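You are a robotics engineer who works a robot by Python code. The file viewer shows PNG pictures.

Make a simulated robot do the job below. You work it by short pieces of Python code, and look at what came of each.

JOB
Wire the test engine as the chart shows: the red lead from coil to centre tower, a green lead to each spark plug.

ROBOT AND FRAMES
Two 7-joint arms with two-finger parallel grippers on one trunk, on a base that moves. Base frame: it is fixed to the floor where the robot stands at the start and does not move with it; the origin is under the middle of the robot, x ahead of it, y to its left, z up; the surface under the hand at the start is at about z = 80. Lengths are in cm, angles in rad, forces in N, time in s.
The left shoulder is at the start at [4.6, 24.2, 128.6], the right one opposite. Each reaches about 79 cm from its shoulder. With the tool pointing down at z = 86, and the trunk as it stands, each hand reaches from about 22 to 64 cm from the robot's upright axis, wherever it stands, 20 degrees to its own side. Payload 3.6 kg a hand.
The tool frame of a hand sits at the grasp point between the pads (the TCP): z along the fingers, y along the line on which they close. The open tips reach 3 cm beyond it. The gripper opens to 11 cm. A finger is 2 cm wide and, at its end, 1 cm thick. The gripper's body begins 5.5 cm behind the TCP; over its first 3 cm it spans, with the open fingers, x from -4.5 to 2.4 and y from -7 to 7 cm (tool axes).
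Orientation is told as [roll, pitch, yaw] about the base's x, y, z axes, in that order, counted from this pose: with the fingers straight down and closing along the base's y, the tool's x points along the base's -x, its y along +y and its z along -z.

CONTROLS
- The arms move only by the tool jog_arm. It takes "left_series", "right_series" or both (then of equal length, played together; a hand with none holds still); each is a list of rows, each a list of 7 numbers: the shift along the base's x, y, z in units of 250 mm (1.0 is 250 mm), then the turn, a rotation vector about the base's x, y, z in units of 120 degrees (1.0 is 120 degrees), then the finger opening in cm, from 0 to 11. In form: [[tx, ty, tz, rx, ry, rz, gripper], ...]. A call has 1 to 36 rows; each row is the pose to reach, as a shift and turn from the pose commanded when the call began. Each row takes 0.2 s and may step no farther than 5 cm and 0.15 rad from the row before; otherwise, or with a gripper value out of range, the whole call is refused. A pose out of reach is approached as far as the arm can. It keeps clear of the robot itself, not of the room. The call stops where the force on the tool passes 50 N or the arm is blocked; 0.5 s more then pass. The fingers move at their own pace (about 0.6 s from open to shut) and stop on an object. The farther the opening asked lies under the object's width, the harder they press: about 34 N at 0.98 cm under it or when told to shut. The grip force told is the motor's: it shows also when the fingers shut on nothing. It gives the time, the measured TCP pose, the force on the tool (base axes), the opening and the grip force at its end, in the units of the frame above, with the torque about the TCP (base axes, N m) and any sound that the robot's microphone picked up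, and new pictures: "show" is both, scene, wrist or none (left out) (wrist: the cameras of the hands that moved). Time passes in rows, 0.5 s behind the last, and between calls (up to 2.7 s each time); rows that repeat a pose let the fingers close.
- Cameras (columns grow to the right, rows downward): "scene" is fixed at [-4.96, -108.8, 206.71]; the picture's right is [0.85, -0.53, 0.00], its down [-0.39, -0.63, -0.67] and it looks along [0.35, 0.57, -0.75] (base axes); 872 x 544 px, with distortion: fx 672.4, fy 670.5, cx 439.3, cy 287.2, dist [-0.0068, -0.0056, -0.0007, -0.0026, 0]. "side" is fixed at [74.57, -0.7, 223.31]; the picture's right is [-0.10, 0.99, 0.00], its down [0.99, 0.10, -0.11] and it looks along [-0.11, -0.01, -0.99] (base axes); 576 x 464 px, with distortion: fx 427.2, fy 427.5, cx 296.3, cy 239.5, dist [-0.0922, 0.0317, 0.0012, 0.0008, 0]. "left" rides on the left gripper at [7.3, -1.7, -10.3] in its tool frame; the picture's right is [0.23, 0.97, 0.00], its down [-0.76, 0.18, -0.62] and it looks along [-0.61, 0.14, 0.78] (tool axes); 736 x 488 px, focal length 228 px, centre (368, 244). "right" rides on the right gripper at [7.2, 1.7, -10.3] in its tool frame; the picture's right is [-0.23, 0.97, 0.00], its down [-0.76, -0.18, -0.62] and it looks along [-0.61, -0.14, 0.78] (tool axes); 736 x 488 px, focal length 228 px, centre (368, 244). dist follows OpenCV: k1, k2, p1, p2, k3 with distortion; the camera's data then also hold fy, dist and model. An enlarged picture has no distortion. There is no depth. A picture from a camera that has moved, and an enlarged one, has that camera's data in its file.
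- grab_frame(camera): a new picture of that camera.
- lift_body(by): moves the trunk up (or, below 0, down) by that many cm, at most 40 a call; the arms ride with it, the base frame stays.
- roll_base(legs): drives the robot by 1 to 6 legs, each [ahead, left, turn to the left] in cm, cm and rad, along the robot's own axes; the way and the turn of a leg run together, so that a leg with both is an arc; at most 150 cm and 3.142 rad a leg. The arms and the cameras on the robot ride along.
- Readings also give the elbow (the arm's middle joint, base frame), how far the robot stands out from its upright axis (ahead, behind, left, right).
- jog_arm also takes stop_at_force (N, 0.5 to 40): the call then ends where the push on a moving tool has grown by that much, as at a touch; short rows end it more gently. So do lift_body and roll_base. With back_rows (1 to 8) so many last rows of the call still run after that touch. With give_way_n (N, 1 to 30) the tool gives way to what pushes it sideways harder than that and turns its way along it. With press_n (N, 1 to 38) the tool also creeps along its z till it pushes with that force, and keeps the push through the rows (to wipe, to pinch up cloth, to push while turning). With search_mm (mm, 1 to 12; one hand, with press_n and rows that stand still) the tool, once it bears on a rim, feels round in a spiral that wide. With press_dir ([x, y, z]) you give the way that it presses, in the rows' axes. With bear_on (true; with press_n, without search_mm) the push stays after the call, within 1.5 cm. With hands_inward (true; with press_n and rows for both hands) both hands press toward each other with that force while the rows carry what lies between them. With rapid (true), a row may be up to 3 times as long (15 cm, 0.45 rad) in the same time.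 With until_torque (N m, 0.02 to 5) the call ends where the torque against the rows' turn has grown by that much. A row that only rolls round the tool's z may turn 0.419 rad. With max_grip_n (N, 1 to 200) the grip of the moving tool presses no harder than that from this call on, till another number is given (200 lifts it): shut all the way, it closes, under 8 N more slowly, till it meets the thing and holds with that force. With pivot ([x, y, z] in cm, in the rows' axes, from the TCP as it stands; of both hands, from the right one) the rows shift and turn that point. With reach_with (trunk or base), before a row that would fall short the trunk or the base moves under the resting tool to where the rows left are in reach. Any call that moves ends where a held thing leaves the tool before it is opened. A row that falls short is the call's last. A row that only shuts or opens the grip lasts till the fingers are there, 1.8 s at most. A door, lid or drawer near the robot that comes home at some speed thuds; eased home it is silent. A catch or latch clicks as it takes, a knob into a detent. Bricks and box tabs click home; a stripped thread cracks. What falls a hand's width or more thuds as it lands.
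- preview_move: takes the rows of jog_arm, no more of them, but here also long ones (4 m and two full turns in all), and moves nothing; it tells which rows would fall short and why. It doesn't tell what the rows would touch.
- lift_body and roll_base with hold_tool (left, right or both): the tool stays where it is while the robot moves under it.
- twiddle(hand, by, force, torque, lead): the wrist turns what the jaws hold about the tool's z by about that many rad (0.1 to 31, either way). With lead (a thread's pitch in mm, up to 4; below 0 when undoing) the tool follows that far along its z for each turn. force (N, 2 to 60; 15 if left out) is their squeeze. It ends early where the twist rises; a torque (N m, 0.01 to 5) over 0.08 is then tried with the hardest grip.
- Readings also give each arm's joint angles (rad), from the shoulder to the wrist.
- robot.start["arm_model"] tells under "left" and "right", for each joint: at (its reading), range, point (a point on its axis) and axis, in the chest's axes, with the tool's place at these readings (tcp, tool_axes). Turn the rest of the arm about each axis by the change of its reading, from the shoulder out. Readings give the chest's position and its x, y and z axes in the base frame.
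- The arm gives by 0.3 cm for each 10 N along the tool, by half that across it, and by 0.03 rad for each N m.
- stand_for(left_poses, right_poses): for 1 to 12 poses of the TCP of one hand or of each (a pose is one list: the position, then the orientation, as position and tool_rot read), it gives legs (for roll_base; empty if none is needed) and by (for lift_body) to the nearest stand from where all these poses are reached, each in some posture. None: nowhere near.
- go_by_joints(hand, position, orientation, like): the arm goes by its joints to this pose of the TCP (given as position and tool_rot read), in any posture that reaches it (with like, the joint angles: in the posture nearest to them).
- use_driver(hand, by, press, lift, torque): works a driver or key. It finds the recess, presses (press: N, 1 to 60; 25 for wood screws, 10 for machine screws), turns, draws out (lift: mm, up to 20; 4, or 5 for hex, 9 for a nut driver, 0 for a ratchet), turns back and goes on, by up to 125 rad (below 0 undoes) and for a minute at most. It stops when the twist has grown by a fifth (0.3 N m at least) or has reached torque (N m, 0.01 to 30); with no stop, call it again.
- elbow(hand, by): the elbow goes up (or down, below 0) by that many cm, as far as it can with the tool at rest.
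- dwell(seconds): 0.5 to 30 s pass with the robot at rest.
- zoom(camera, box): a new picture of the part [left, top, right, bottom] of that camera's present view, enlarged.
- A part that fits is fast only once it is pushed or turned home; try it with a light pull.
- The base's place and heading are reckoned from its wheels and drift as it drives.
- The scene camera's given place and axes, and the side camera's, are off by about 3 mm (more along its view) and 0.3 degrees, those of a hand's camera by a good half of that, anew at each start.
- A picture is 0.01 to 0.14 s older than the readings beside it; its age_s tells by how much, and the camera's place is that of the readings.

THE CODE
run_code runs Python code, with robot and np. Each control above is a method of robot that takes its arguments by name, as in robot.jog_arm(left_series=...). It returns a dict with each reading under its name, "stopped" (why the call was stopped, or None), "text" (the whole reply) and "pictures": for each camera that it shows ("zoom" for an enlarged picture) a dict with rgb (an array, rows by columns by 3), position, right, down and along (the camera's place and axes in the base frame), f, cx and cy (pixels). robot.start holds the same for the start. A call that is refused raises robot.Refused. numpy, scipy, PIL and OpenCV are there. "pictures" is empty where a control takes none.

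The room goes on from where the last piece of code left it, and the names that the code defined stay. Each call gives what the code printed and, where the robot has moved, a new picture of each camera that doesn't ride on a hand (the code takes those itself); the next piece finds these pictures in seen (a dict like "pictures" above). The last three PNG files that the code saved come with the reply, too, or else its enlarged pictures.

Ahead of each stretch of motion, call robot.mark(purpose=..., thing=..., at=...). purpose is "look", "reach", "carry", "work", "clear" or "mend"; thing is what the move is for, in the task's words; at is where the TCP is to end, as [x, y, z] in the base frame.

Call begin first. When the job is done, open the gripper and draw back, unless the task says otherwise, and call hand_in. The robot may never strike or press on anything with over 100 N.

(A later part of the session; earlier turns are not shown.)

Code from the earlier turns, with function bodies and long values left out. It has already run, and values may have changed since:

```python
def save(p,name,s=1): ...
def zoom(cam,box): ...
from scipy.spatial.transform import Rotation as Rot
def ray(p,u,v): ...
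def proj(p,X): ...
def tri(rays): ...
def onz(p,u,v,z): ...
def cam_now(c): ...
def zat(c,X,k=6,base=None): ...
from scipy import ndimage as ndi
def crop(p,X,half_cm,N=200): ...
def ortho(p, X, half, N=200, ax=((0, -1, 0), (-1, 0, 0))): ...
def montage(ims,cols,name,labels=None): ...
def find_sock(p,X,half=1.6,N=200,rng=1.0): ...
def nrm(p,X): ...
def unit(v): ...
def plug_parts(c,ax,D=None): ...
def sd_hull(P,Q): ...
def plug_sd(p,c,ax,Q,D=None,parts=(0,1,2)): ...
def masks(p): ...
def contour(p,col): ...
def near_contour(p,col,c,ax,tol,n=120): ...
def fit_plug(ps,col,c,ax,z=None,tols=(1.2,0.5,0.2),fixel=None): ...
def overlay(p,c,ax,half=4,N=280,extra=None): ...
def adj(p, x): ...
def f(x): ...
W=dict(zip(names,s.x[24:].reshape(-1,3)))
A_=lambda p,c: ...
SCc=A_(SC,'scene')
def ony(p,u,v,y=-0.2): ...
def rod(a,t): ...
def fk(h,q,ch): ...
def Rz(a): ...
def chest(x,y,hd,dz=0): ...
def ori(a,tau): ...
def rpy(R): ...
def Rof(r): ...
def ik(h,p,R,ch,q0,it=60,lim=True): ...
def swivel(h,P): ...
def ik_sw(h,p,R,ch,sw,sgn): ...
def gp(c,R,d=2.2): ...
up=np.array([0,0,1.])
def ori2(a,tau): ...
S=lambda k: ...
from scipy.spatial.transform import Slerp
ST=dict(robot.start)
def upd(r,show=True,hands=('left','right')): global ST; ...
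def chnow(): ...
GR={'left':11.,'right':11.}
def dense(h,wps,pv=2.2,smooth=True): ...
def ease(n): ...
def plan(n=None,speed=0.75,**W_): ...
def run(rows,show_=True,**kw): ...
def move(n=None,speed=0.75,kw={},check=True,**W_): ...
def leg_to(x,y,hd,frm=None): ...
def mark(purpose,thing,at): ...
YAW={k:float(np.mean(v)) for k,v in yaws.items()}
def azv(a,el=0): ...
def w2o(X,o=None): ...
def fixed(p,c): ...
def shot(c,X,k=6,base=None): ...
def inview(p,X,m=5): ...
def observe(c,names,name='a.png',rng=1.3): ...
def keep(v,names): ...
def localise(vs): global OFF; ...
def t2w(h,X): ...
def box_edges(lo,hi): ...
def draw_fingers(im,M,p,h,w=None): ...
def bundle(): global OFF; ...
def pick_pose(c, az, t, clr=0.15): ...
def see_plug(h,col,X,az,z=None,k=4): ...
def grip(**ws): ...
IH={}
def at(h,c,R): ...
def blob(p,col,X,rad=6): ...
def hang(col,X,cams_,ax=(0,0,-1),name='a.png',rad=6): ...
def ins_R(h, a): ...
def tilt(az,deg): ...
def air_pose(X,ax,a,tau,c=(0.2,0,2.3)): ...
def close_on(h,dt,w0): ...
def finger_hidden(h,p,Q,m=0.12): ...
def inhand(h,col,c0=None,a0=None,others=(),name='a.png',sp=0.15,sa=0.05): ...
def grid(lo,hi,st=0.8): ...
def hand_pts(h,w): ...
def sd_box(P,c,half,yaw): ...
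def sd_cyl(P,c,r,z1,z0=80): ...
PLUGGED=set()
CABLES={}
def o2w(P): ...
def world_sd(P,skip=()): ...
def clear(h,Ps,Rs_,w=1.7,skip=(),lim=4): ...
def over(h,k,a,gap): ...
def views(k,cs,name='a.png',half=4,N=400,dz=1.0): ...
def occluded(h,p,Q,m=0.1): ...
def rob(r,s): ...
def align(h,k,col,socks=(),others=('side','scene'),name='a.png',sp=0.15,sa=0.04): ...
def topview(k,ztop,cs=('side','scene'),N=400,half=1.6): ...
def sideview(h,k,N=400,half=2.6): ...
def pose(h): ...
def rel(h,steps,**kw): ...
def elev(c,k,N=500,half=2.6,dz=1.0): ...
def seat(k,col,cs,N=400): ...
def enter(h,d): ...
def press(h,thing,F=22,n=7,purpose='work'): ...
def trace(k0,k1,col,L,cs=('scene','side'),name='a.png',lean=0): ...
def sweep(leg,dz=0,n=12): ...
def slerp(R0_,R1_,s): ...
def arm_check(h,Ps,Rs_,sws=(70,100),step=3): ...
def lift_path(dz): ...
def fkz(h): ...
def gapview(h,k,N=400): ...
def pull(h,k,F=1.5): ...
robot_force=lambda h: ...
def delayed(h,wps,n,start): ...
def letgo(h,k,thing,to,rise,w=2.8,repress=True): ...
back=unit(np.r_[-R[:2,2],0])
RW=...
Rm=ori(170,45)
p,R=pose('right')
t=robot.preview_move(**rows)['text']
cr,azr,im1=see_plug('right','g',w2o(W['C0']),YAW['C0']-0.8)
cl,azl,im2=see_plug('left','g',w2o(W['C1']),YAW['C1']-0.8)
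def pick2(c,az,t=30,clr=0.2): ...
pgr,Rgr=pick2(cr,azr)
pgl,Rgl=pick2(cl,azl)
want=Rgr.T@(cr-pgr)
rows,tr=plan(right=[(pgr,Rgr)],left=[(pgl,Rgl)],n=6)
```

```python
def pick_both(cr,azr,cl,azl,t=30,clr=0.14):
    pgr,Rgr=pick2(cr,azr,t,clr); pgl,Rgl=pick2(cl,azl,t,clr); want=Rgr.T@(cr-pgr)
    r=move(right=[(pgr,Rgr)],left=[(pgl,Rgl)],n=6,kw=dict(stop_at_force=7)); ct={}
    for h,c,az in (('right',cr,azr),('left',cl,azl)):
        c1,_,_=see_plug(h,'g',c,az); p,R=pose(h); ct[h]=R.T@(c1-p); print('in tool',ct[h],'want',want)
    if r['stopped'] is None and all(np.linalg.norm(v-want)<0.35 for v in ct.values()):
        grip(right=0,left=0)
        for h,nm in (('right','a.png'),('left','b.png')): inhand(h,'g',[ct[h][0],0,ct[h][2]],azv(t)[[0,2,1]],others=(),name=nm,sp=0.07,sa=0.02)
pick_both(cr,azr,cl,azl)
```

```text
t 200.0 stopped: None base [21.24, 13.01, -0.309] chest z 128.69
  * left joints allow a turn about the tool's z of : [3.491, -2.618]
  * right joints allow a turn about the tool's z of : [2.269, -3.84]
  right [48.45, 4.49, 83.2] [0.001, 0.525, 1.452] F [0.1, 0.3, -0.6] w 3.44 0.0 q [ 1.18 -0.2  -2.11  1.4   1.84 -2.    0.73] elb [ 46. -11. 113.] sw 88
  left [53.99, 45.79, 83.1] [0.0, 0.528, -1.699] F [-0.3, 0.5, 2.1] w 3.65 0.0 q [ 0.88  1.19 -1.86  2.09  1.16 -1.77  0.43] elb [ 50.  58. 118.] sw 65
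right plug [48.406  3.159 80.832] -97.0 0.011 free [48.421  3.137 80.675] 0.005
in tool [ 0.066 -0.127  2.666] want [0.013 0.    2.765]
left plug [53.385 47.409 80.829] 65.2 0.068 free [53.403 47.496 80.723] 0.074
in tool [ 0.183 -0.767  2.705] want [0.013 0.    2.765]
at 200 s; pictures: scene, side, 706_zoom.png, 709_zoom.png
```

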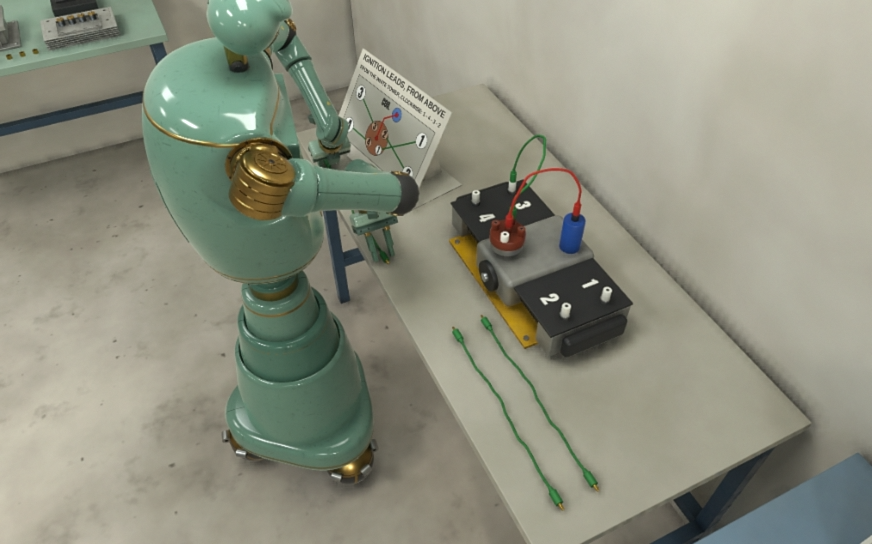

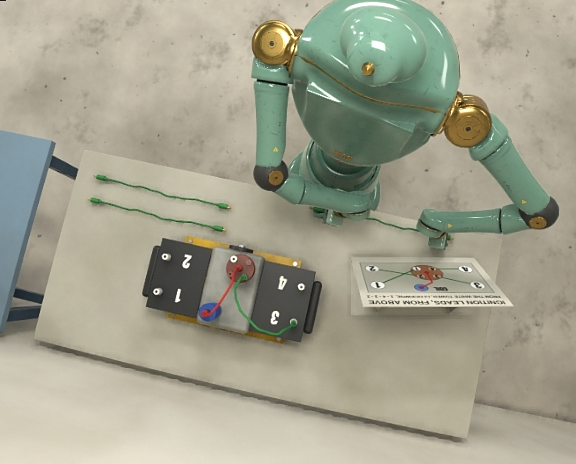

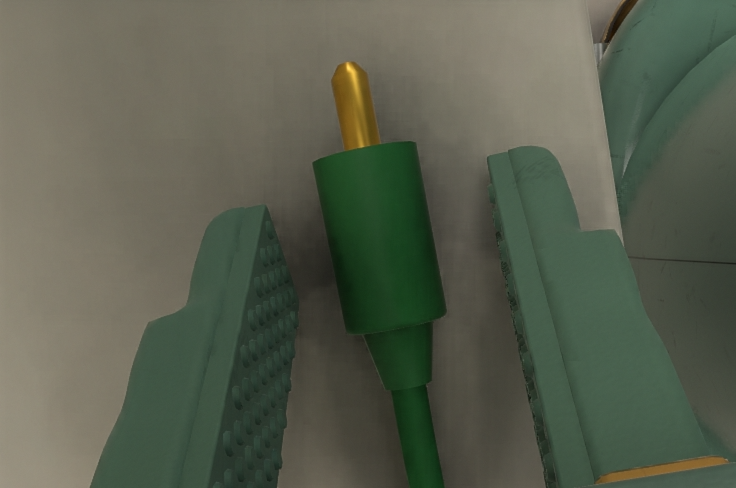

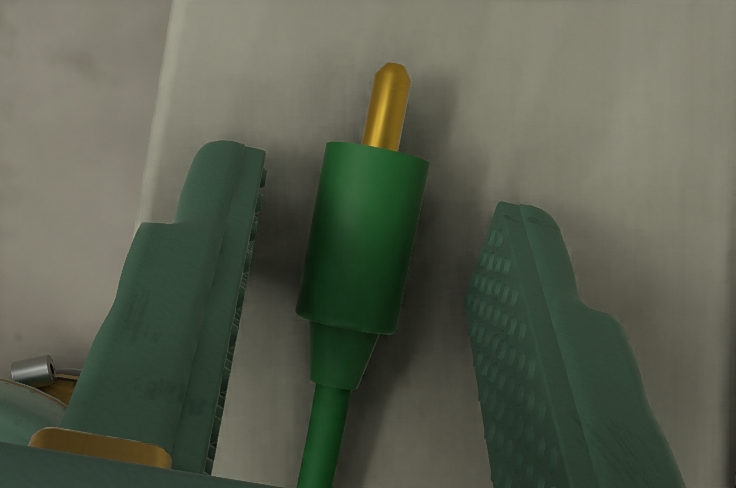

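```python
def see_plug(h,col,X,az,z=None,k=4,tols=(1.2,0.5,0.2)):
    p=shot(h,X,k); c,ax,Qs,e=fit_plug([p],col,X,azv(az),z=X[2] if z is None else z,fixel=0,tols=tols)
    if e>0.02 and tols[0]>0.5: return see_plug(h,col,X,az,z,k,(0.4,0.15))
    print(h,'plug',c,round(np.degrees(np.arctan2(ax[1],ax[0])),1),round(e,3))
    return c,float(np.degrees(np.arctan2(ax[1],ax[0]))),overlay(p,c,ax,4,400)
c1,_,_=see_plug('left','g',cl,azl); p,R=pose('left'); ctl=R.T@(c1-p); print(ctl)
grip(right=0,left=0)
inhand('right','g',[0.066,0,2.68],azv(30)[[0,2,1]],sp=0.07,sa=0.02); inhand('left','g',[ctl[0],0.05,ctl[2]],azv(30)[[0,2,1]],name='b.png',sp=0.07,sa=0.02)
def plan_sync(knots,n,pv=2.7,**W_):
    rows={};tr={}; s=ease(n); kn=np.r_[0,knots]
    for h,wps in W_.items():
        p0,R0_=pose(h); Rs_=[R0_]+[w[1] for w in wps]; Ps=np.array([p+R[:,2]*pv for p,R in zip([p0]+[np.array(w[0],float) for w in wps],Rs_)]); G=[GR[h]]
        for w in wps: G.append(w[2] if len(w)>2 else G[-1])
        u=np.linspace(0,1,401); P=np.c_[[np.interp(u,kn,Ps[:,i]) for i in range(3)]].T; Q=Slerp(kn,Rot.from_matrix(Rs_))(u).as_quat()
        for i in range(1,401):
            if Q[i]@Q[i-1]<0: Q[i]*=-1
        sg_=min(np.diff(kn).min()*400*0.35,30)
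        sm=lambda A: ndi.gaussian_filter1d(np.vstack([2*A[0]-A[:0:-1],A,2*A[-1]-A[-2::-1]]),sg_,axis=0)[400:801]
        P,Q=sm(P),sm(Q); Rn=Slerp(u,Rot.from_quat(Q))(np.clip(s,0,1)); Pn=np.c_[[np.interp(s,u,P[:,k]) for k in range(3)]].T-Rn.as_matrix()[:,:,2]*pv
        rows[h+'_series']=np.c_[(Pn-p0)/25,(Rn*Rot.from_matrix(R0_).inv()).as_rotvec()/np.radians(120),np.interp(s,kn,G)].tolist(); tr[h]=(Pn,Rn.as_matrix())
        print(h,'max step',np.linalg.norm(np.diff(Pn,axis=0),axis=1).max().round(2),(Rn[1:]*Rn[:-1].inv()).magnitude().max().round(3))
    return rows,tr
def between(tr):
    from scipy.spatial import cKDTree
    out=[]
    for i in range(len(tr['left'][0])):
        Q={h:np.vstack(list(hand_pts(h,GR[h]).values())) for h in tr}; Pw={h:Q[h][:,:3]@tr[h][1][i].T+tr[h][0][i] for h in tr}
        a,b=[np.r_[np.arange(0,len(Q[h])-5,7),np.arange(len(Q[h])-5,len(Q[h]))] for h in('left','right')]
        d=(np.linalg.norm(Pw['left'][a][:,None]-Pw['right'][b][None],axis=-1)-Q['left'][a,3][:,None]-Q['right'][b,3][None]).min()
        e=[tr[h][0][i]+tr[h][1][i]@(IH[h][0]-5.4*IH[h][1]) for h in tr]
        out.append((round(d,1),round(np.linalg.norm(e[0]-e[1])+6,1)))
    print('hand gap min',min(o[0] for o in out),'cable need',[float(o[1]) for o in out[::2]])
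wp=lambda h,c,a,t:(at(h,c,ori(a,t)),ori(a,t))
pr,Rr=over('right','T4',178,0.9); pl,Rl=over('left','P4',155,0.8)
rows,tr=plan_sync([0.25,0.6,0.9,1],30,right=[wp('right',[48.5,1,88],-100,0),wp('right',[55,-8,100],-140,36),(pr+[-1.5,0,2.5],Rr),(pr,Rr)],
  left=[wp('left',[54,39,87],88,0),wp('left',[60,17,96],122,33),(pl+[-1,1,2.5],Rl),(pl,Rl)])
print(robot.preview_move(**rows)['text']); between(tr)
for h in tr: clear(h,*tr[h]); arm_check(h,*tr[h],sws=(80,110),step=6)
clear('right',[pr-2.3*up],[Rr],w=2.4); clear('left',[pl-2.2*up],[Rl])
```

```text
left plug [54.063 47.19  80.829] 83.0 0.008
[ 0.07  -0.066  2.64 ]
t 200.5 stopped: None base [21.24, 13.0, -0.309] chest z 128.68
  * left_mean force : [-0.45, 0.04, 1.91]
  * right_mean force : [0.35, -0.26, 0.38]
  * left joints allow a turn about the tool's z of : [3.491, -2.618]
  * right joints allow a turn about the tool's z of : [2.269, -3.84]
  right [48.46, 4.52, 83.17] [-0.001, 0.527, 1.447] F [0.3, 0.6, 1.1] w 1.54 34.1 q [ 1.18 -0.2  -2.11  1.4   1.84 -2.    0.73] elb [ 46. -11. 113.] sw 88
  left [53.97, 45.81, 83.11] [0.0, 0.523, -1.698] F [-1.4, 0.9, 0.1] w 1.54 33.9 q [ 0.88  1.2  -1.86  2.09  1.16 -1.76  0.43] elb [ 50.  59. 118.] sw 65
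right in hand [0.034 0.011 2.679] angle 60.0 side -0.1 tip [2.484 0.008 4.096] shift [0. 0. 0.] [150]
left in hand [0.057 0.076 2.643] angle 59.8 side 0.3 tip [2.502 0.093 4.067] shift [0. 0. 0.] [150]
right max step 2.24 0.133
left max step 3.34 0.117
every row is in reach
hand gap min 8.6 cable need [39.7, 39.4, 38.5, 37.1, 35.5, 33.6, 31.5, 29.8, 28.5, 27.4, 26.4, 25.2, 24.4, 24.0, 23.8]
right clearance [('fing-table', -0.0), ('fing-TC', 0.9), ('fing-cableR', 1.1), ('fing-T4', 2.7), ('fing-T3', 3.2), ('fing-T1', 3.2), ('fing-cable3', 3.5)]
right sw 80 [[1.6, 1.8, -1.7, 0.7], [2.1, 1.4, -1.2, 0.6], [2.3, 1.0, -0.9, 1.0], [2.1, 0.4, -1.2, 2.0], [2.0, 0.4, -1.2, 2.0]] []
right sw 110 [[1.6, 1.7, -2.2, 0.8], [2.1, 1.5, -1.8, 0.6], [2.3, 1.2, -1.3, 0.7], [2.1, 0.5, -1.3, 1.4], [2.0, 0.4, -1.2, 1.5]] []
left clearance [('fing-table', -0.0), ('fing-P4', 2.6)]
left sw 80 [[2.2, 1.2, -1.8, 0.2], [2.4, 1.3, -1.3, 0.3], [2.4, 0.7, -1.1, 1.5], [1.9, 0.6, -1.5, 2.3], [1.8, 0.5, -1.5, 2.3]] []
left sw 110 [[2.2, 1.1, -2.1, -0.0], [2.4, 1.4, -1.8, 0.2], [2.4, 0.9, -1.4, 1.1], [1.9, 0.4, -1.6, 1.9], [1.8, 0.4, -1.5, 1.9]] []
right clearance [('fing-TC', 0.4), ('fing-T4', 0.5), ('fing-T1', 1.4), ('fing-cableR', 1.8), ('fing-cap', 2.2), ('fing-T3', 2.9), ('fing-cable3', 3.8), ('fing-T2', 3.9)]
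left clearance [('fing-P4', 0.4)]
at 201 s; pictures: scene, side, a.png, b.png
```

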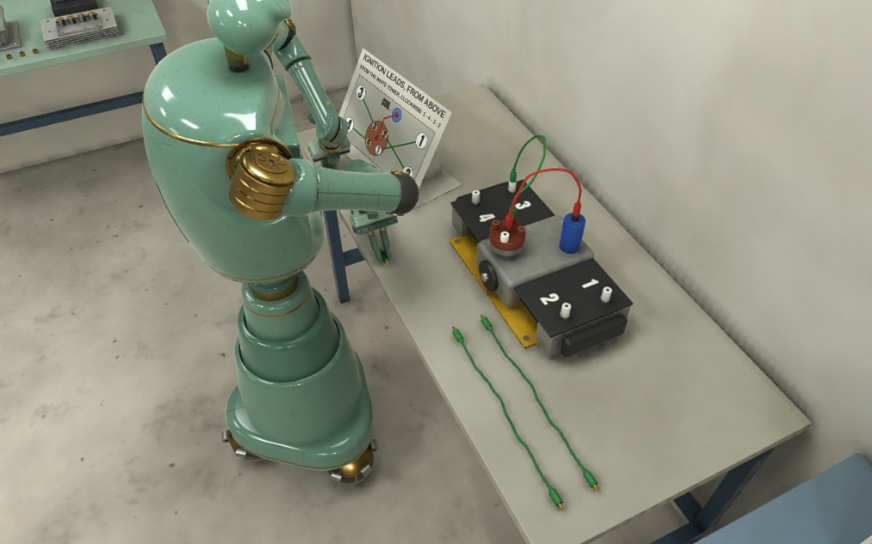

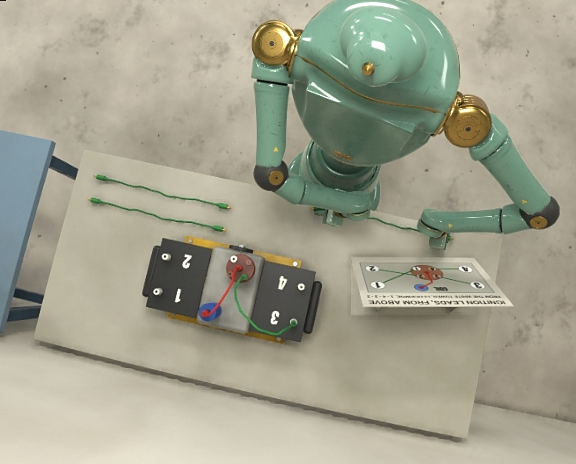

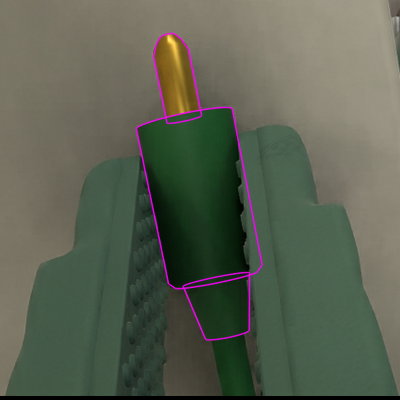

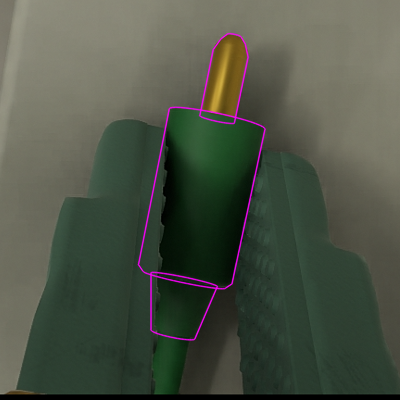

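```python
mark('carry','green lead for plug 4',pr)
r=run(rows)
dr,ar=align('right','T4','g',['T4','T1'],name='b.png')
dl,al=align('left','P4','g',['P4'],name='c.png')
montage(topview('T4',W['T4'][2]+dr[2]+4.15)+[sideview('right','T4')]+topview('P4',W['P4'][2]+dl[2]+4.15)+[sideview('left','P4')],3,'a.png')
```

```text
t 206.8 stopped: None base [21.24, 13.0, -0.309] chest z 128.66
  * left joints allow a turn about the tool's z of : [5.76, -2.269]
  * right joints allow a turn about the tool's z of : [2.793, -5.585]
  right [67.01, -16.15, 102.79] [0.004, -1.039, -0.041] F [-0.2, -0.2, 0.4] w 1.55 33.8 q [ 0.89  0.77 -1.22  2.05  0.45 -1.22  1.48] elb [ 30. -36. 113.] sw 109
  left [72.84, 0.67, 98.03] [-0.015, -1.046, -0.427] F [1.1, 0.5, -1.1] w 1.53 34.6 q [ 0.93  0.39 -1.4   1.78  0.32 -1.48  1.8 ] elb [ 57.  37. 109.] sw 115
T4 [-0.264 -0.024] 14.6; T1 [-0.264 -0.024] 12.5; 
 right in hand [0.108 0.064 2.668] 61.1 2.6 delta [0.245 0.028 0.005] [150, 31, 71] | tip-socket [0.286 0.382 0.756] axis [-0.025  0.048 -0.999]
P4 [-0.488  0.072] 6.3; 
 left in hand [0.05  0.078 2.73 ] 60.4 0.7 delta [0.075 0.066 0.116] [150, 51, 83] | tip-socket [0.044 0.015 0.904] axis [-0.006  0.007 -1.   ]
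picture right [-0.151 -0.989  0.   ]
picture right [-0.311 -0.95   0.   ]
at 207 s; pictures: scene, side, b.png, c.png, a.png
```

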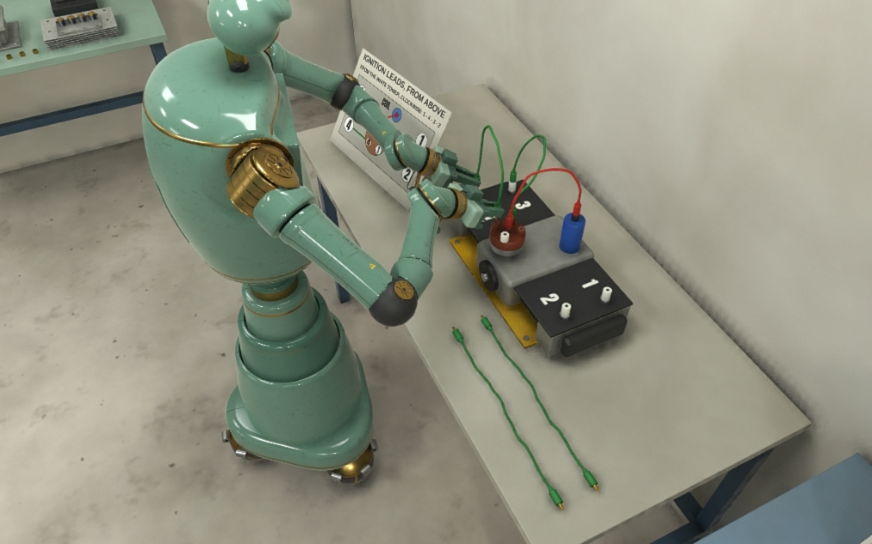

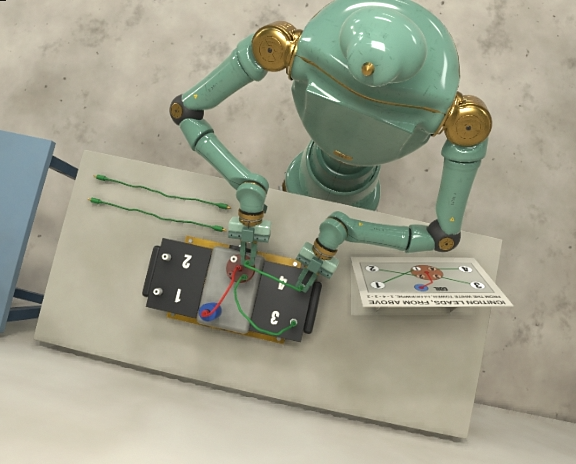

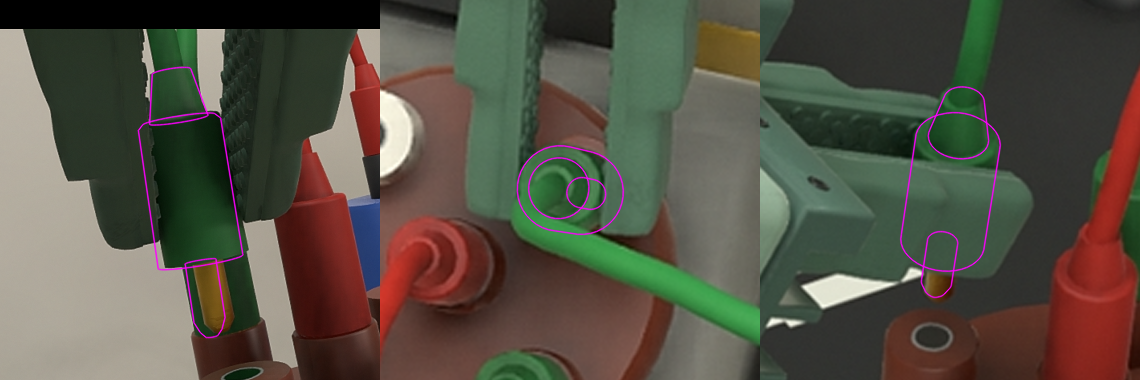

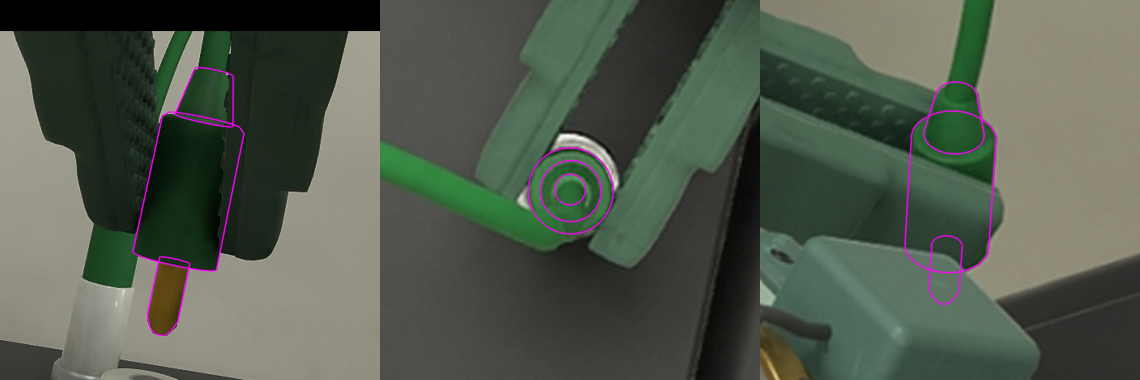

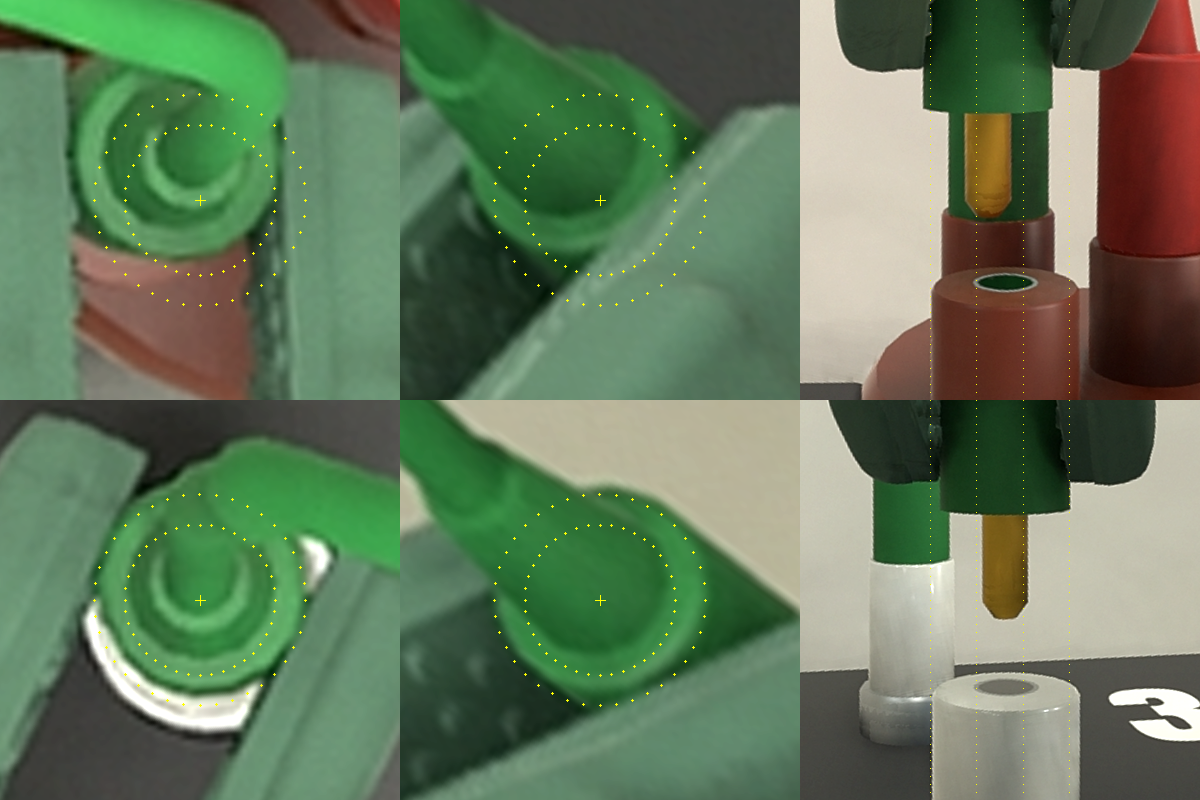

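```python
IH['right']=(np.array([0.034,0.011,2.679]),azv(30)[[0,2,1]])
def enter2(**D):
    return run({h+'_series':[[-d[0]*a/25,-d[1]*a/25,-d[2]*b/25,0,0,0,GR[h]] for a,b in((0.7,0.1),(1,0.4),(1,0.8))] for h,d in D.items()})
def pull(h,k,rise,col='g'):
    im0=gapview(h,k)
    r=rel(h,[-press.ff*0.6*s+[0,0,rise*s] for s in (0.45,0.8,0.95,1)])
    for i in range(2):
        if r[h+'_force'][2]<-2.3: break
        s=0.13+max(0,r[h+'_force'][2])*0.06; rise+=s; r=rel(h,[(0,0,s)]*2)
    montage([im0,gapview(h,k)]+seat(k,col,['scene']),4,'a.png'); print('rise',rise); return rise
r=enter2(right=[0.36,0.17,0.8],left=[0.06,0,0.85])
r=press('left','green lead for plug 4',n=7)
if 'snap' in str(r.get('heard')): rise=pull('left','P4',1.15*ST['left_force'][2]/20)
else: montage([sideview('left','P4')],1,'a.png')
```

```text
t 208.1 stopped: None base [21.24, 13.0, -0.309] chest z 128.66
  * left joints allow a turn about the tool's z of : [5.76, -2.269]
  * right joints allow a turn about the tool's z of : [2.793, -5.585]
  right [66.76, -16.57, 102.31] [0.004, -1.039, -0.041] F [0.1, -0.3, -0.8] w 1.55 33.8 q [ 0.88  0.78 -1.22  2.04  0.43 -1.19  1.48] elb [ 30. -36. 113.] sw 109
  left [72.86, 0.67, 97.27] [-0.015, -1.046, -0.427] F [-0.3, 0.9, 0.0] w 1.53 33.9 q [ 0.92  0.39 -1.41  1.77  0.3  -1.46  1.81] elb [ 57.  36. 109.] sw 115
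t 209.9 stopped: None base [21.23, 13.01, -0.309] chest z 128.65
  * left_mean force : [-2.91, 2.75, 13.35]
  * right_mean force : [0.01, 0.12, -0.22]
  * left joints allow a turn about the tool's z of : [5.76, -2.094]
  * heard : snap
  left [72.8, 0.68, 95.68] [-0.009, -1.064, -0.433] F [-3.2, 3.2, 17.1] w 1.53 33.5 q [ 0.89  0.38 -1.43  1.72  0.22 -1.41  1.82] elb [ 57.  36. 108.] sw 115
t 210.8 stopped: None base [21.24, 13.0, -0.309] chest z 128.68
  * left joints allow a turn about the tool's z of : [5.76, -2.269]
  left [72.85, 0.67, 95.73] [-0.013, -1.047, -0.43] F [-1.5, 0.0, -1.1] w 1.53 34.0 q [ 0.89  0.38 -1.42  1.73  0.25 -1.42  1.81] elb [ 57.  36. 108.] sw 116
t 211.4 stopped: None base [21.24, 13.0, -0.309] chest z 128.69
  * left joints allow a turn about the tool's z of : [5.76, -2.269]
  left [72.74, 0.5, 95.73] [-0.015, -1.042, -0.428] F [0.0, -1.2, -7.3] w 1.53 34.2 q [ 0.89  0.38 -1.42  1.73  0.26 -1.42  1.81] elb [ 57.  36. 108.] sw 116
rise 1.1132499999999999
at 211 s; pictures: scene, side, a.png
```

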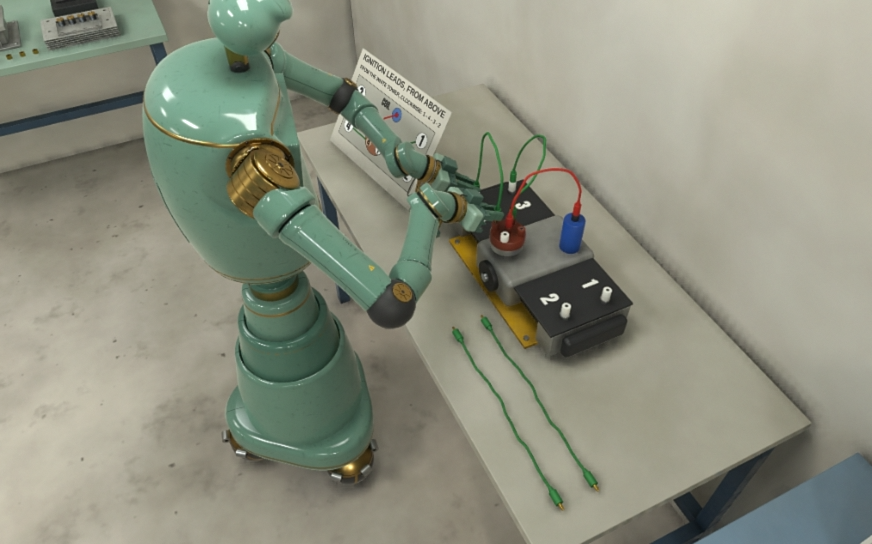

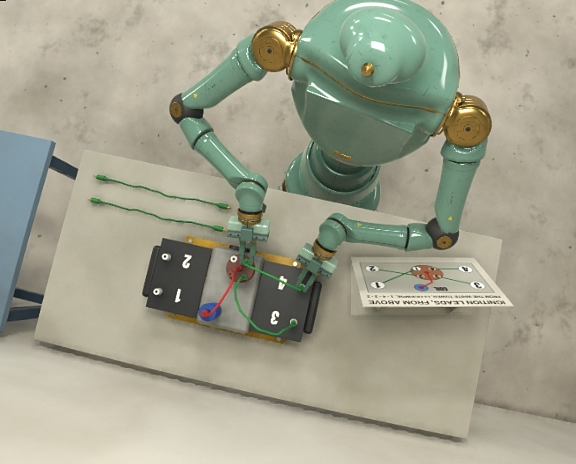

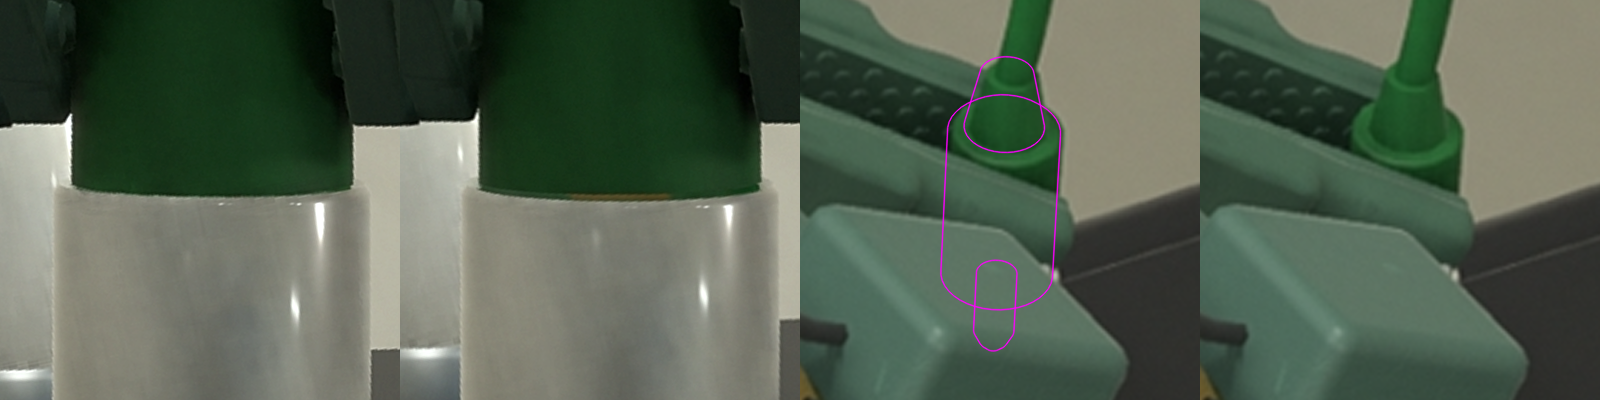

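```python
letgo('left','P4','green lead for plug 4',[58,12,104],rise+0.1)
montage(topview('T4',W['T4'][2]+0.2+4.15)+[sideview('right','T4')],3,'a.png')
```

```text
t 212.2 stopped: None base [21.23, 13.01, -0.309] chest z 128.64
  * left joints allow a turn about the tool's z of : [5.76, -2.269]
  left [72.68, 0.67, 95.67] [-0.013, -1.066, -0.43] F [-3.9, 2.1, 19.0] w 1.53 33.5 q [ 0.88  0.38 -1.42  1.72  0.21 -1.4   1.82] elb [ 57.  37. 108.] sw 116
t 213.1 stopped: None base [21.24, 13.0, -0.309] chest z 128.5
  * left_mean force : [-0.93, -0.01, 1.34]
  * right_mean force : [-0.17, -0.29, -0.13]
  * left joints allow a turn about the tool's z of : [5.76, -2.269]
  left [72.89, 0.68, 95.46] [-0.011, -1.045, -0.424] F [-0.1, -0.4, 0.5] w 2.83 0.0 q [ 0.88  0.38 -1.41  1.72  0.24 -1.42  1.81] elb [ 56.  36. 108.] sw 116
picture right [-0.309 -0.951  0.   ]
picture right [-0.129 -0.992  0.   ]
at 213 s; pictures: scene, side, c.png, a.png
```

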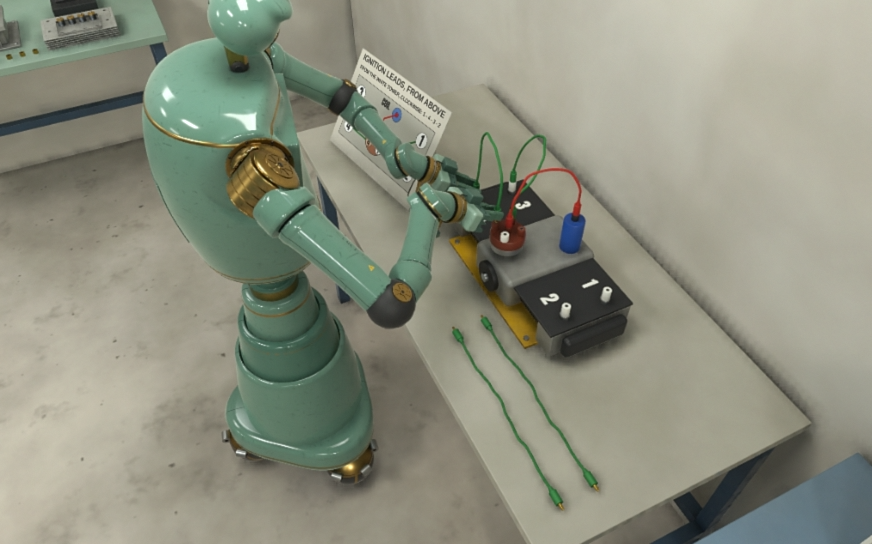

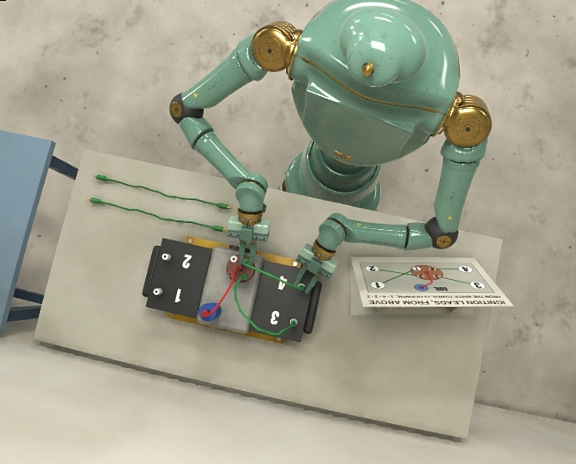

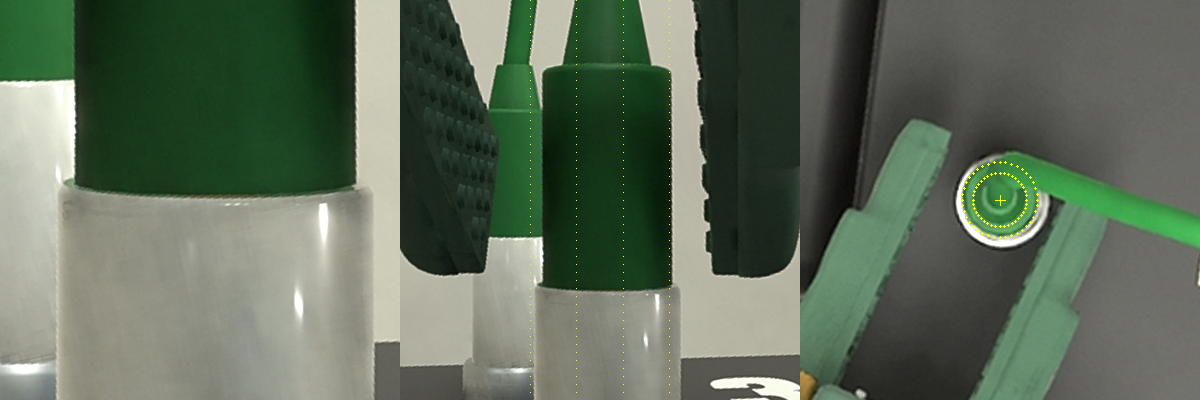

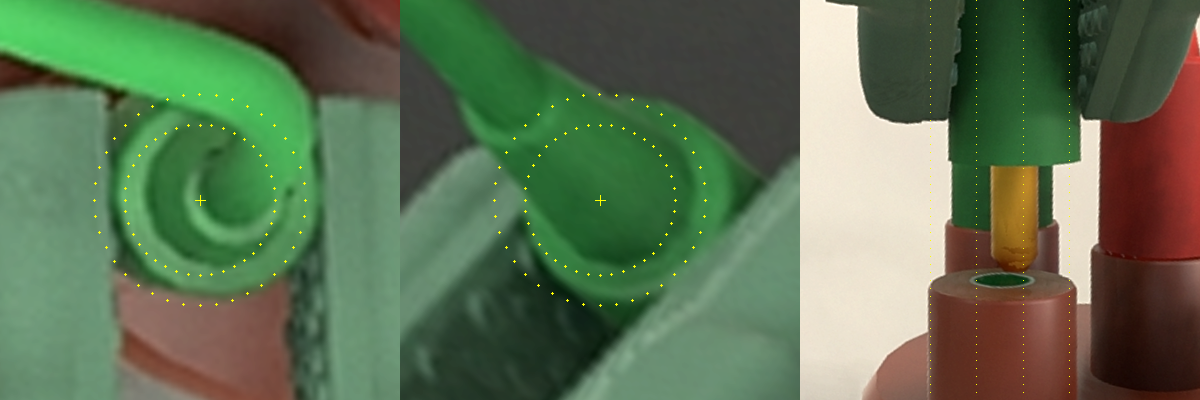

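```python
def press(h,thing,F=22,n=7,purpose='work',d=(0,0)):
    p,R=pose(h); mark(purpose,thing,p+[0,0,-1.5])
    z=R[:,2]; ff=np.r_[z[:2],0]*(-z[2])*0.015*F*0.3; press.ff=ff
    return rel(h,[np.r_[d,0]+ff*min(1,max(0,(i-1)/3)) for i in range(n)],press_n=F,press_dir=[0,0,-1])
r=press('right','green lead for plug 4',d=(-0.07,0.11))
if 'snap' in str(r.get('heard')): rise=pull('right','T4',1.1*ST['right_force'][2]/20)
else: montage([sideview('right','T4')],1,'a.png')
```

```text
t 214.8 stopped: None base [21.23, 13.01, -0.309] chest z 128.67
  * left_mean force : [0.21, -0.27, 0.09]
  * right_mean force : [-1.03, 0.03, 13.46]
  * right joints allow a turn about the tool's z of : [2.793, -5.585]
  * heard : snap
  right [66.64, -16.3, 100.57] [0.0, -1.068, -0.039] F [-1.9, -1.0, 17.8] w 1.55 34.0 q [ 0.83  0.76 -1.23  2.    0.32 -1.14  1.49] elb [ 29. -35. 111.] sw 109
t 215.8 stopped: None base [21.24, 13.01, -0.309] chest z 128.48
  * right joints allow a turn about the tool's z of : [2.793, -5.585]
  right [66.78, -16.31, 100.61] [0.004, -1.049, -0.042] F [0.6, -0.6, -0.8] w 1.55 34.0 q [ 0.83  0.76 -1.22  2.01  0.35 -1.16  1.48] elb [ 29. -36. 112.] sw 109
t 216.3 stopped: None base [21.23, 13.0, -0.309] chest z 128.48
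  * right joints allow a turn about the tool's z of : [2.793, -5.585]
  right [66.79, -16.31, 100.63] [0.002, -1.045, -0.042] F [0.9, 0.1, -3.7] w 1.55 34.2 q [ 0.84  0.76 -1.22  2.01  0.36 -1.16  1.48] elb [ 29. -35. 111.] sw 109
rise 1.109
at 216 s; pictures: scene, side, a.png
```

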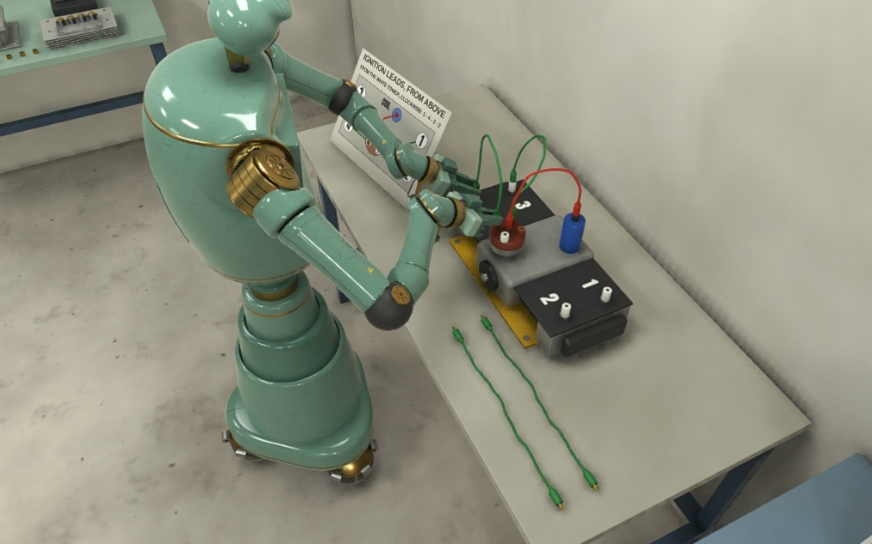

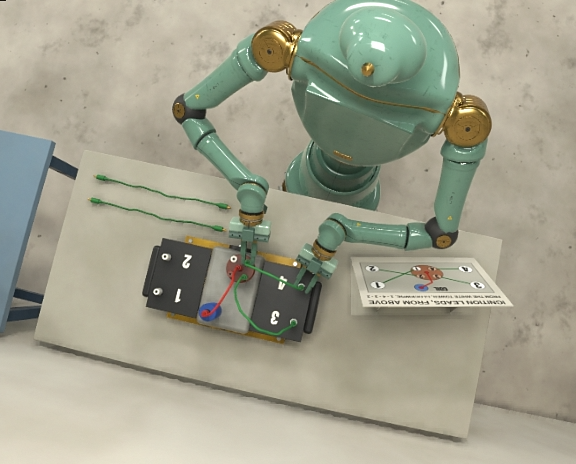

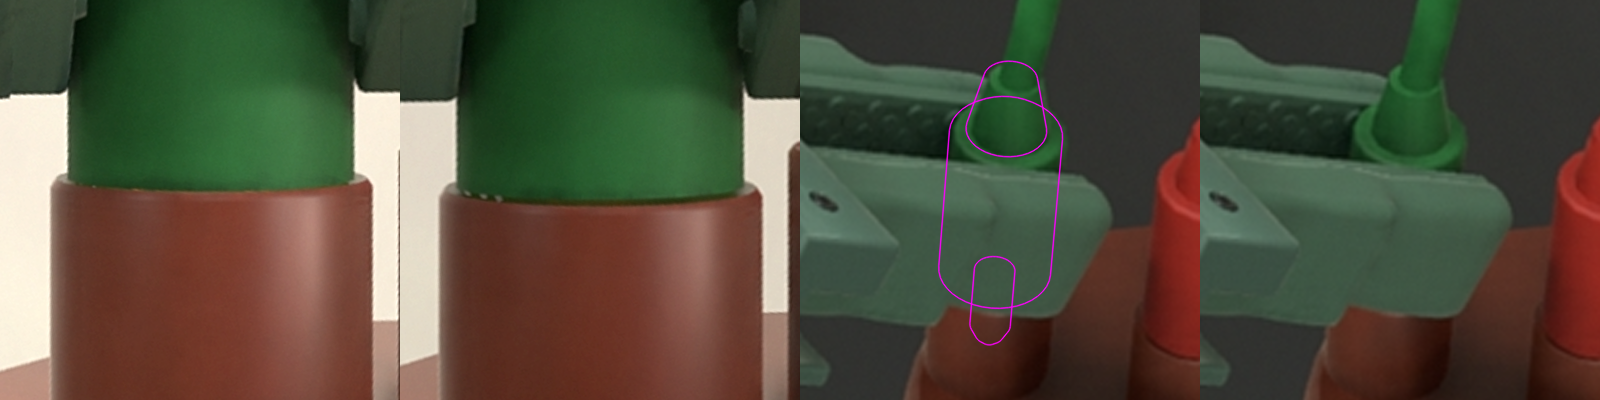

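```python
letgo('right','T4','green lead for plug 4',[52,-18,106],rise,w=2.4,repress=False)
for z in (0,): print('left front leg foot',onz(SCc,346,303,z))
tc=np.array([77.55,-9.95,0]); e=Rz(0.108)@(onz(SCc,346,303,0)-tc); print(e, 'right front leg',Rz(-0.108)@(e*[1,-1,1])+tc)
for st in [(17,-38,0.05),(19,-36,0.15),(14,-40,0.15)]:
    ch=chest(*st); print(st)
    for h,n,c,R in [('left','B0',W['B0'],ori(83,-30)),('right','B1',W['B1'],ori(-97,-30)),('right','P2',S('P2'),ori(-160,60)),('left','T2',S('T2'),ori(-146,60)),('left','A0',W['A0'],ori(83,-30)),('right','A1',W['A1'],ori(-97,-30)),('right','P1',S('P1'),ori(-125,60)),('left','T1',S('T1'),ori(185,60))]:
        print('  ',h,n,*[None if q is None else np.round(q,1) for q in (ik_sw(h,gp(c,R,2.7),R,ch,sw,-1) for sw in (65,90,120))])
```

```text
t 217.6 stopped: None base [21.24, 13.01, -0.309] chest z 128.49
  * left_mean force : [-0.12, 0.08, -0.11]
  * right_mean force : [-0.2, -0.21, -0.28]
  * right joints allow a turn about the tool's z of : [2.793, -5.585]
  right [66.76, -16.49, 100.72] [0.002, -1.045, -0.042] F [-0.2, -0.1, -0.6] w 2.36 0.1 q [ 0.84  0.76 -1.22  2.01  0.36 -1.16  1.48] elb [ 29. -35. 112.] sw 109
picture right [-0.135 -0.991  0.   ]
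left front leg foot [57.003 61.269  0.   ]
[-28.104  68.589   0.   ] right front leg [ 42.216 -75.11    0.   ]
(17, -38, 0.05)
   left B0 [ 1.4 -0.1 -2.3  1.2  1.9 -1.6  0.2] [ 1.2 -0.  -1.9  1.2  1.7 -2.   0.3] [ 0.9  0.  -1.5  1.2  1.4 -2.3  0.3]
   right B1 [ 1.3  0.8 -2.2  1.8  1.5 -1.6  0.4] [ 0.8  0.9 -1.5  1.8  1.4 -2.   0.3] [ 0.3  0.7 -0.8  1.8  1.2 -2.4  0.2]
   right P2 [ 1.5  0.4 -2.3  1.9  0.3 -1.3  2.4] [ 1.2  0.6 -1.8  1.9  0.2 -1.3  2. ] [ 0.7  0.6 -1.2  1.9  0.2 -1.2  1.5]
   left T2 [ 1.6  0.2 -2.2  1.7  1.2 -2.   2.9] [ 1.3  0.3 -1.8  1.7  1.  -2.2  2.8] [ 0.9  0.3 -1.3  1.7  0.7 -2.2  2.4]
   left A0 [ 1.4 -0.1 -2.3  1.5  1.8 -1.6  0.5] [ 1.2  0.  -2.   1.5  1.7 -2.   0.6] [ 0.8  0.1 -1.6  1.5  1.6 -2.5  0.7]
   right A1 [ 1.3  0.9 -2.2  2.   1.4 -1.7  0.6] [ 0.7  1.  -1.5  2.   1.3 -2.1  0.5] [ 0.1  0.8 -0.7  2.   1.2 -2.4  0.3]
   right P1 [ 1.5  0.5 -2.1  1.2 -2.5 -0.2 -2.2] [ 1.2  0.6 -1.6  1.2  2.2 -0.3 -0.8] [ 0.9  0.5 -1.   1.2  1.7 -0.6 -0.6]
   left T1 [ 1.7  0.5 -2.3  2.1  0.6 -1.6  2.6] [ 1.3  0.7 -1.8  2.1  0.5 -1.7  2.3] [ 0.7  0.6 -1.1  2.1  0.3 -1.6  1.8]
(19, -36, 0.15)
   left B0 [ 1.3 -0.3 -2.3  1.1  1.9 -1.6  0.2] [ 1.2 -0.2 -2.   1.1  1.7 -1.9  0.3] [ 0.9 -0.2 -1.6  1.1  1.4 -2.2  0.3]
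   right B1 [ 1.2  1.  -2.   1.9  1.4 -1.7  0.4] [ 0.5  1.1 -1.2  1.9  1.3 -2.   0.3] [ 0.   0.8 -0.5  1.9  1.1 -2.3  0.1]
   right P2 [ 1.5  0.6 -2.3  2.1  0.3 -1.4  2.5] [ 1.1  0.8 -1.8  2.1  0.2 -1.4  2.1] [ 0.5  0.7 -1.1  2.1  0.1 -1.2  1.5]
   left T2 [ 1.6  0.  -2.2  1.6  1.3 -2.   2.9] [ 1.3  0.2 -1.8  1.6  1.1 -2.2  2.8] [ 1.   0.2 -1.4  1.6  0.7 -2.2  2.4]
   left A0 [ 1.4 -0.3 -2.4  1.4  1.9 -1.6  0.5] [ 1.2 -0.1 -2.1  1.4  1.7 -2.   0.6] [ 0.9 -0.  -1.7  1.4  1.6 -2.5  0.6]
   right A1 [ 1.   1.1 -2.   2.1  1.2 -1.8  0.6] [ 0.2  1.1 -1.   2.1  1.2 -2.1  0.5] [-0.3  0.8 -0.4  2.1  1.  -2.4  0.2]
   right P1 [ 1.5  0.8 -2.1  1.5 -1.9 -0.2 -2.8] [ 1.1  0.8 -1.5  1.5  1.8 -0.2 -0.6] [ 0.7  0.7 -0.8  1.5  1.5 -0.7 -0.4]
   left T1 [ 1.7  0.4 -2.2  2.   0.7 -1.7  2.7] [ 1.3  0.5 -1.8  2.   0.6 -1.7  2.3] [ 0.8  0.5 -1.3  2.   0.4 -1.7  1.8]
(14, -40, 0.15)
   left B0 [ 1.3 -0.2 -2.3  0.9  1.9 -1.6  0. ] [ 1.2 -0.2 -1.9  0.9  1.6 -1.9  0. ] [ 0.9 -0.1 -1.5  0.9  1.3 -2.1  0. ]
   right B1 [ 1.3  0.8 -2.1  1.7  1.5 -1.6  0.4] [ 0.8  0.9 -1.4  1.7  1.4 -2.   0.3] [ 0.3  0.7 -0.7  1.7  1.3 -2.4  0.2]
   right P2 [ 1.5  0.5 -2.2  1.9  0.3 -1.3  2.4] [ 1.2  0.6 -1.8  1.9  0.3 -1.3  2. ] [ 0.7  0.6 -1.2  1.9  0.2 -1.2  1.5]
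   left T2 [ 1.6  0.1 -2.1  1.4  1.1 -1.7  2.7] [ 1.3  0.2 -1.8  1.4  0.9 -1.9  2.5] [ 1.   0.2 -1.3  1.4  0.5 -2.   2.2]
   left A0 [ 1.4 -0.2 -2.3  1.3  1.8 -1.6  0.3] [ 1.2 -0.  -2.   1.3  1.7 -2.   0.4] [ 0.9  0.  -1.6  1.3  1.5 -2.4  0.4]
   right A1 [ 1.2  0.9 -2.2  2.   1.4 -1.7  0.6] [ 0.7  1.  -1.4  2.   1.4 -2.1  0.6] [ 0.1  0.8 -0.7  2.   1.3 -2.5  0.4]
   right P1 [ 1.4  0.6 -2.1  1.2 -2.5 -0.2 -2.1] [ 1.2  0.6 -1.5  1.2  2.2 -0.3 -0.9] [ 0.9  0.5 -0.9  1.2  1.7 -0.6 -0.6]
   left T1 [ 1.6  0.5 -2.2  1.9  0.6 -1.4  2.5] [ 1.3  0.6 -1.8  1.9  0.5 -1.5  2.1] [ 0.8  0.5 -1.2  1.9  0.3 -1.5  1.6]
at 218 s; pictures: scene, side, c.png
```

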